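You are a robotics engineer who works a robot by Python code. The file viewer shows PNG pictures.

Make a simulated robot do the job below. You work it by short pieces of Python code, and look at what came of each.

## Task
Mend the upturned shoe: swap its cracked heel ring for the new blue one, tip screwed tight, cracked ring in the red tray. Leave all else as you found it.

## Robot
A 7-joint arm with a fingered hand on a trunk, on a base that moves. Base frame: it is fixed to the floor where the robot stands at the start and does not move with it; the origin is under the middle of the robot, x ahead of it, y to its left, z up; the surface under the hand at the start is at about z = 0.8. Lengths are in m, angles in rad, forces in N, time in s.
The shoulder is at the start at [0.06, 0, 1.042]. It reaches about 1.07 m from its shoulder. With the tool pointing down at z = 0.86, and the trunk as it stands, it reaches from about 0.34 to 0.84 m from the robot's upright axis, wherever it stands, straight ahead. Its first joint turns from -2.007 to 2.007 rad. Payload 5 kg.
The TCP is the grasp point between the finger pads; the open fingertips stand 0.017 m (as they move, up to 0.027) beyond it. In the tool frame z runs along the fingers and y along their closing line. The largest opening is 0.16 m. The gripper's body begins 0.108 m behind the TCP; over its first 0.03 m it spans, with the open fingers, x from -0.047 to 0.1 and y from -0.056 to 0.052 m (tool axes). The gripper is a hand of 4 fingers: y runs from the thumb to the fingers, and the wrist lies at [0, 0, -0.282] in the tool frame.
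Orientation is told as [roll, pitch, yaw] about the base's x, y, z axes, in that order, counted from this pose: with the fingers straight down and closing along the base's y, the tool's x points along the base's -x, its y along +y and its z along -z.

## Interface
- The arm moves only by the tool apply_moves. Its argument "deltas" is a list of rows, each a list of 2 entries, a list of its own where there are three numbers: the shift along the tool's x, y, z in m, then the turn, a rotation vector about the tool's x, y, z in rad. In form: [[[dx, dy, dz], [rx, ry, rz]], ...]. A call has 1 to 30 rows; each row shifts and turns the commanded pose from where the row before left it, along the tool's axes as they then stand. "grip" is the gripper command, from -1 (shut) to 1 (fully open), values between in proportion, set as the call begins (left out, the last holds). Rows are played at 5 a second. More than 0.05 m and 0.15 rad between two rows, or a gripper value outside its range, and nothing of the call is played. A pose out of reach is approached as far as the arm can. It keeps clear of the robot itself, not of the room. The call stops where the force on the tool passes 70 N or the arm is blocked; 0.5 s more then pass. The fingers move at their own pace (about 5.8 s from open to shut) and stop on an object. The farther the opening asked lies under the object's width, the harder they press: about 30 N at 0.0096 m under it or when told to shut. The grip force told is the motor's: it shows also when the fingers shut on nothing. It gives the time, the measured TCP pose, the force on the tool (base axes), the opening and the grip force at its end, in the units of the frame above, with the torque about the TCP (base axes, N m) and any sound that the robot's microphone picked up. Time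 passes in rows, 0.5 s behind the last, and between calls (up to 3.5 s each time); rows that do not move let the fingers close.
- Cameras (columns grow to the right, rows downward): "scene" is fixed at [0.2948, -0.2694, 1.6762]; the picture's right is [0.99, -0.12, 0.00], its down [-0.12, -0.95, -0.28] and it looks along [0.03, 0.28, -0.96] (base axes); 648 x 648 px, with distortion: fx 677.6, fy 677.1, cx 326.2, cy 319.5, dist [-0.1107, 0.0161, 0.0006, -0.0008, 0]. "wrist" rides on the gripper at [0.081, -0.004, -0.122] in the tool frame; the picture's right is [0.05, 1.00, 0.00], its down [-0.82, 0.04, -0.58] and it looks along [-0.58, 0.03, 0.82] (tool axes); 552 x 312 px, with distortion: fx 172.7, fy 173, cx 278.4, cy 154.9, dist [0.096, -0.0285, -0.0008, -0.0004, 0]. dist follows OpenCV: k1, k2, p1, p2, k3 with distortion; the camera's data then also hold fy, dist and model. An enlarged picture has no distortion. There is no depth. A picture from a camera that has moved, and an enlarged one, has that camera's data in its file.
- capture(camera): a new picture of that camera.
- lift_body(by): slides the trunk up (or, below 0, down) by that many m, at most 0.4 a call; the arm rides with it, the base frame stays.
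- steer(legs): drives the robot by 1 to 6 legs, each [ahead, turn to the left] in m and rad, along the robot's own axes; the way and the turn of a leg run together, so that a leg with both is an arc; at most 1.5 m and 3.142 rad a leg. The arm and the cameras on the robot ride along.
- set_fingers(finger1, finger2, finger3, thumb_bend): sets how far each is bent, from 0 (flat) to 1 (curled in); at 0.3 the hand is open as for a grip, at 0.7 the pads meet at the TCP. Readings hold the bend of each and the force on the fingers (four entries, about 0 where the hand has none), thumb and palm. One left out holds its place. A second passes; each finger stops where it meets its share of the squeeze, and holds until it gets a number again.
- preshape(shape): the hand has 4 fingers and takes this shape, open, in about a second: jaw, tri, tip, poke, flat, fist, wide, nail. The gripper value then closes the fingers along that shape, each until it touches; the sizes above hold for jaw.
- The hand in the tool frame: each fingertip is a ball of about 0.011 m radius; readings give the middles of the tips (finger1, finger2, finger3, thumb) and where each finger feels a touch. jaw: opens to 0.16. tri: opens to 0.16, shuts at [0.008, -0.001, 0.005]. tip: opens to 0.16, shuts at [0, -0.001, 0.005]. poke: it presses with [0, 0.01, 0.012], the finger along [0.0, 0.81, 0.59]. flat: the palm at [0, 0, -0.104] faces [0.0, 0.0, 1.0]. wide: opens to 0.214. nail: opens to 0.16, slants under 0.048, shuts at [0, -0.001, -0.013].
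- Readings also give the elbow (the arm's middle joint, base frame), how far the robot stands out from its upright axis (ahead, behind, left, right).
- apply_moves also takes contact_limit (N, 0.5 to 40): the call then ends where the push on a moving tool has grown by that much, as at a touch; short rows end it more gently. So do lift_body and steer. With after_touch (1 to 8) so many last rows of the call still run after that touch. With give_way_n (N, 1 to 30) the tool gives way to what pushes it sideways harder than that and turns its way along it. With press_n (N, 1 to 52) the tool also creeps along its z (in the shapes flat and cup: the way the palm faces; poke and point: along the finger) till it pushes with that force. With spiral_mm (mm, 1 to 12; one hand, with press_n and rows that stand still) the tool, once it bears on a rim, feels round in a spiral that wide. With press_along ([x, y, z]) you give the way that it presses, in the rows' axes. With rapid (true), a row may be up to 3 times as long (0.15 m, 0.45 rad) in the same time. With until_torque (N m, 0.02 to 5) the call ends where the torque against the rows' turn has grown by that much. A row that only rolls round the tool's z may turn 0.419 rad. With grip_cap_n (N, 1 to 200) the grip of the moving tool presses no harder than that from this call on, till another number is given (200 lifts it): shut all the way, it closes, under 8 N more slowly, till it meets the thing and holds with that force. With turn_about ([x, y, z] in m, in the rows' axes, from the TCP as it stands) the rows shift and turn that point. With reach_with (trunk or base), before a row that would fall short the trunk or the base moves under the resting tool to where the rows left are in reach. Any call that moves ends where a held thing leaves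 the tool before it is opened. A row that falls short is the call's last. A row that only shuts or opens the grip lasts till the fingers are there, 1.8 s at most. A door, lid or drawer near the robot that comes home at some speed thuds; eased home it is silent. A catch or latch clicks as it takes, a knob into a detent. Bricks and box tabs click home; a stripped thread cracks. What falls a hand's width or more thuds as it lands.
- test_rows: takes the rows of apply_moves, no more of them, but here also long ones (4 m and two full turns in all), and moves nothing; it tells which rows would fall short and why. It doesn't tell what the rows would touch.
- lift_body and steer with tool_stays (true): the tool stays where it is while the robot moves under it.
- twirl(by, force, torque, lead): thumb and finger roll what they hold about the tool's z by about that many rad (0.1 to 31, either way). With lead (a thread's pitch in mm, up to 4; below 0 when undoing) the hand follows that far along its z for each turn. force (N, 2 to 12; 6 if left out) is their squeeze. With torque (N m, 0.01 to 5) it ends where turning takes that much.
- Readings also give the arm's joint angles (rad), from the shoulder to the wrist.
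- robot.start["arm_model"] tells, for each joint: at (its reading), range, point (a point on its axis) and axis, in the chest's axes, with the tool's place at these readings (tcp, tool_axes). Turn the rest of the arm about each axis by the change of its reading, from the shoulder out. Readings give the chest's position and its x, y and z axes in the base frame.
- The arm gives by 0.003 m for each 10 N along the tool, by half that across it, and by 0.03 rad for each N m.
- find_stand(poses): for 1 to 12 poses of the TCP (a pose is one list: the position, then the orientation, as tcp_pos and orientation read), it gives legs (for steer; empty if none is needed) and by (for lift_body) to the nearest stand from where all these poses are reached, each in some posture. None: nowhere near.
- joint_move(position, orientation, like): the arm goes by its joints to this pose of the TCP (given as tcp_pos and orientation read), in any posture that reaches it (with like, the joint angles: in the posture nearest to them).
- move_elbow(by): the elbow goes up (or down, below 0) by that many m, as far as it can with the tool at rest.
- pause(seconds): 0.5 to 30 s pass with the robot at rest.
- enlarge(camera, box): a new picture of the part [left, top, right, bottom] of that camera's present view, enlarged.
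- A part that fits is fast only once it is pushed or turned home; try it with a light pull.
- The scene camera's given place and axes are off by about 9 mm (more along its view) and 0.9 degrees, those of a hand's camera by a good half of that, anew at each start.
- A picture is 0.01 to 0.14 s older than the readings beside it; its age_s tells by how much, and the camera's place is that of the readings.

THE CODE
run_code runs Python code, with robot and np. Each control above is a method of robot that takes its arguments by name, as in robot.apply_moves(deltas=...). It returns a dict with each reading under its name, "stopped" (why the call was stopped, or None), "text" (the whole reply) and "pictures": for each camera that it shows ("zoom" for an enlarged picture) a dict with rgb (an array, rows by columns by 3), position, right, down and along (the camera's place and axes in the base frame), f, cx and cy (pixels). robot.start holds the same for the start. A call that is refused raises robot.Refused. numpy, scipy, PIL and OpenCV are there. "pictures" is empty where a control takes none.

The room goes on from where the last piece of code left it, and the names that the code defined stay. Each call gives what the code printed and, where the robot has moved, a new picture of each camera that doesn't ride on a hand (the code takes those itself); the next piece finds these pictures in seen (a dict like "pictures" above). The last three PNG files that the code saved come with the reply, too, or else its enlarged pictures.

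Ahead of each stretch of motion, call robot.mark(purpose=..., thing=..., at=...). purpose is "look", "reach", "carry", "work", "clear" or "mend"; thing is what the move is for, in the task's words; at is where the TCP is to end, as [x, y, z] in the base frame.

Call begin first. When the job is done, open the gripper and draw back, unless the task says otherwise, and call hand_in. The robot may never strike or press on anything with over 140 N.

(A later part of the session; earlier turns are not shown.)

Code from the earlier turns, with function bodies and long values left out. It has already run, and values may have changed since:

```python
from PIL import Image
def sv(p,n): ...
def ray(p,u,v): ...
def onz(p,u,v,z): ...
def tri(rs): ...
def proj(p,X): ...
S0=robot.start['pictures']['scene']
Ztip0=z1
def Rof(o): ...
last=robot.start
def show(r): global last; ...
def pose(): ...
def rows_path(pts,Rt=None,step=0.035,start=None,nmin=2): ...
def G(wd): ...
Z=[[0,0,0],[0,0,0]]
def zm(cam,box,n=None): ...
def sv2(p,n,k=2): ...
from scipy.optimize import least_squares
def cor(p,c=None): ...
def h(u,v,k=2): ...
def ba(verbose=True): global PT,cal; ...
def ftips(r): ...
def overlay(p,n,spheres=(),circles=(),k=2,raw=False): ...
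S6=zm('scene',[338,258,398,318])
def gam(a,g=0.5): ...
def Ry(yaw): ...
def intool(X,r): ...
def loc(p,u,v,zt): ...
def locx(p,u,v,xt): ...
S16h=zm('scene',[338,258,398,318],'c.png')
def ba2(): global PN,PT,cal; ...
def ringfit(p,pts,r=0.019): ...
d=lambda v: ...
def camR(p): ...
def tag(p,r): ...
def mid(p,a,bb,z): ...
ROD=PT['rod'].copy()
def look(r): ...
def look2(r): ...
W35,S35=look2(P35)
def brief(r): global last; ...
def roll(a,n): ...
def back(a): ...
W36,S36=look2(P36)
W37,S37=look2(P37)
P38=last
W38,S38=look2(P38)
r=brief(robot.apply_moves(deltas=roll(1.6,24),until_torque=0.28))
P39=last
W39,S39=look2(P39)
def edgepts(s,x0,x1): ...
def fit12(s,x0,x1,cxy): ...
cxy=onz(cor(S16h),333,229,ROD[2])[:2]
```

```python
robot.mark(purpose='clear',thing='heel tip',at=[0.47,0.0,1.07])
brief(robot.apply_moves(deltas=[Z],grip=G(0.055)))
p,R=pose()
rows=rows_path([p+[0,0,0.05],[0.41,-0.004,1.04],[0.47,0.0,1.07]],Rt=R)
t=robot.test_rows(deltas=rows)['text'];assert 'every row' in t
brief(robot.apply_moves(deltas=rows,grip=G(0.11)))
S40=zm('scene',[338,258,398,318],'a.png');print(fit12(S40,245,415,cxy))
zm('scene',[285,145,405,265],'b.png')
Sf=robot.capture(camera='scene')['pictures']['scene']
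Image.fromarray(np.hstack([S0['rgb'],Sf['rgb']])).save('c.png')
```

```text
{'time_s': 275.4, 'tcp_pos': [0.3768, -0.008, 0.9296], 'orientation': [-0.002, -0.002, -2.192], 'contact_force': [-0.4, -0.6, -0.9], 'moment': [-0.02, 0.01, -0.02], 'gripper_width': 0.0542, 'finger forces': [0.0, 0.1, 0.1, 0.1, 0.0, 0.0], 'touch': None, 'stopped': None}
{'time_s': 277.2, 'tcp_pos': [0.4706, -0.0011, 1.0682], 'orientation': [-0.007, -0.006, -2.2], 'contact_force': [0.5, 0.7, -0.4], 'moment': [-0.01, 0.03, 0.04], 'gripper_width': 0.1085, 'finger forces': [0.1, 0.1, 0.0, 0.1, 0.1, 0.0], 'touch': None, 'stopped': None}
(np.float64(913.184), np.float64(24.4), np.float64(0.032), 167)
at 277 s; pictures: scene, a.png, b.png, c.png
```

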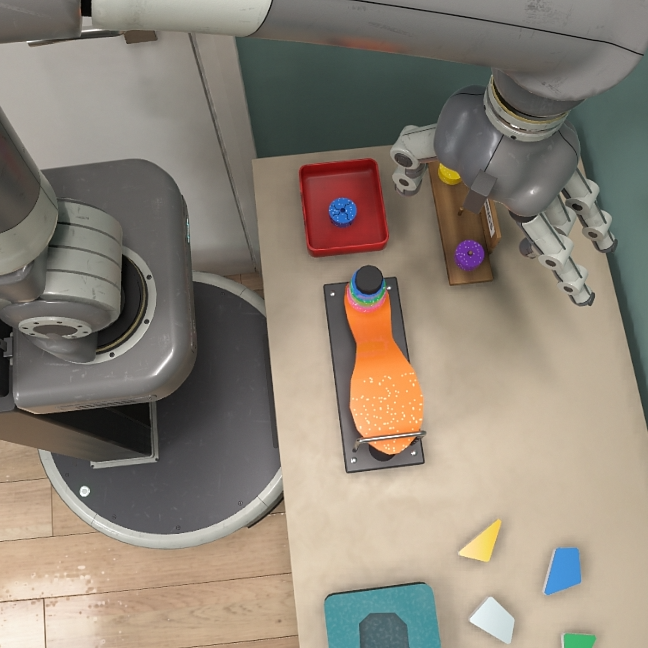

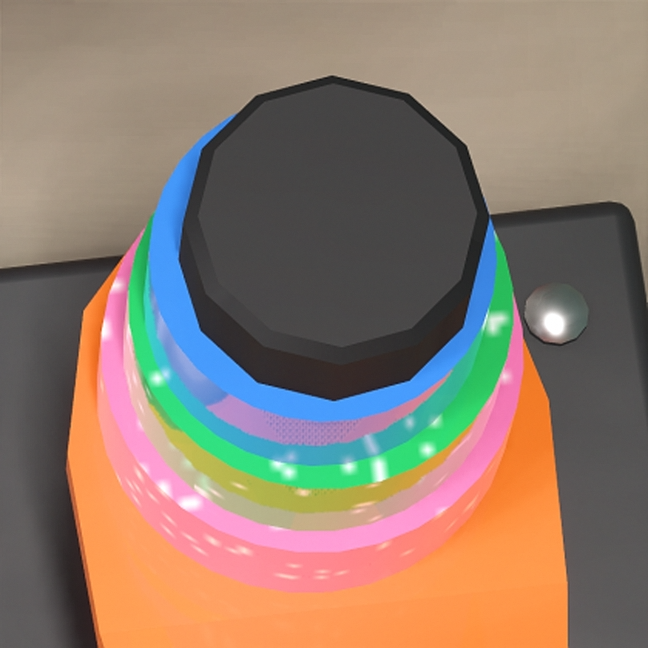

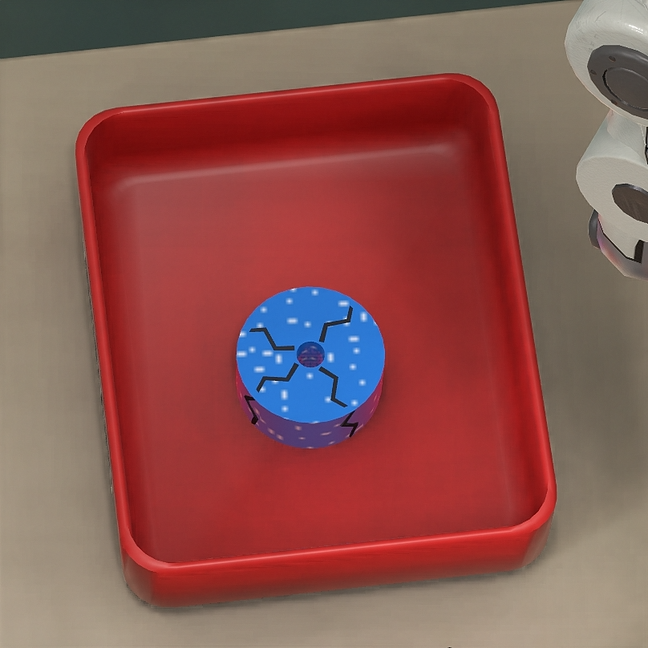

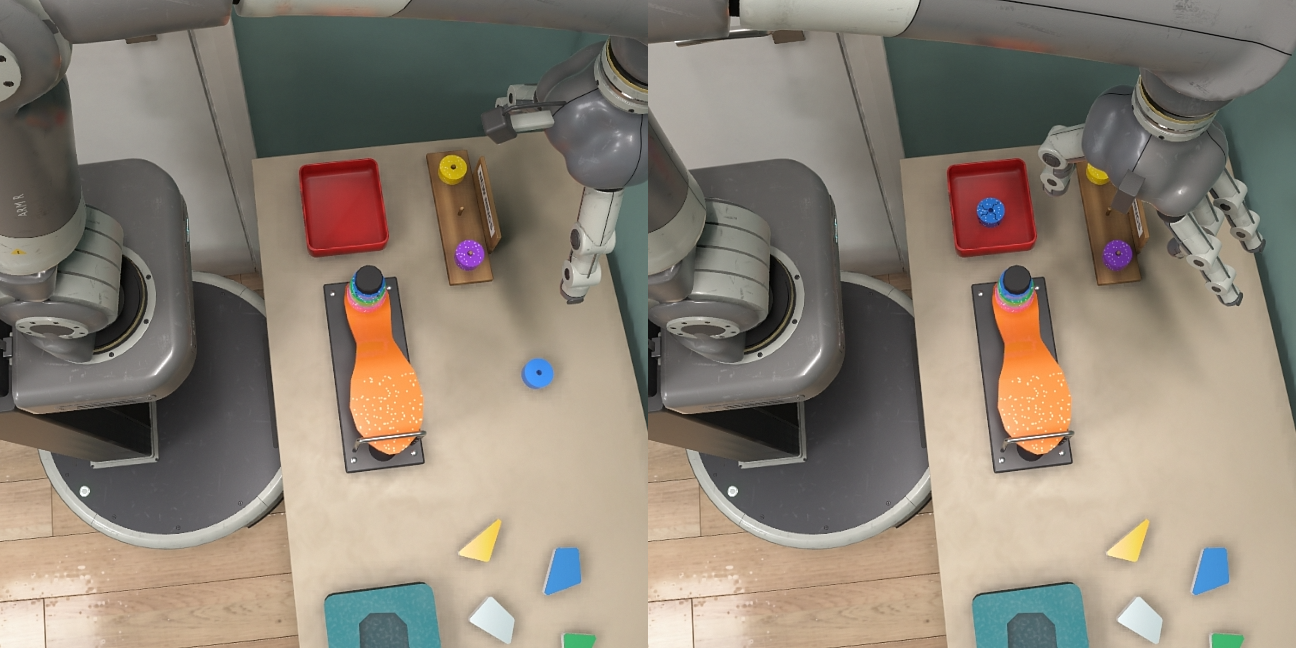

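Request:
hand_in()

```text
Handed in.
```

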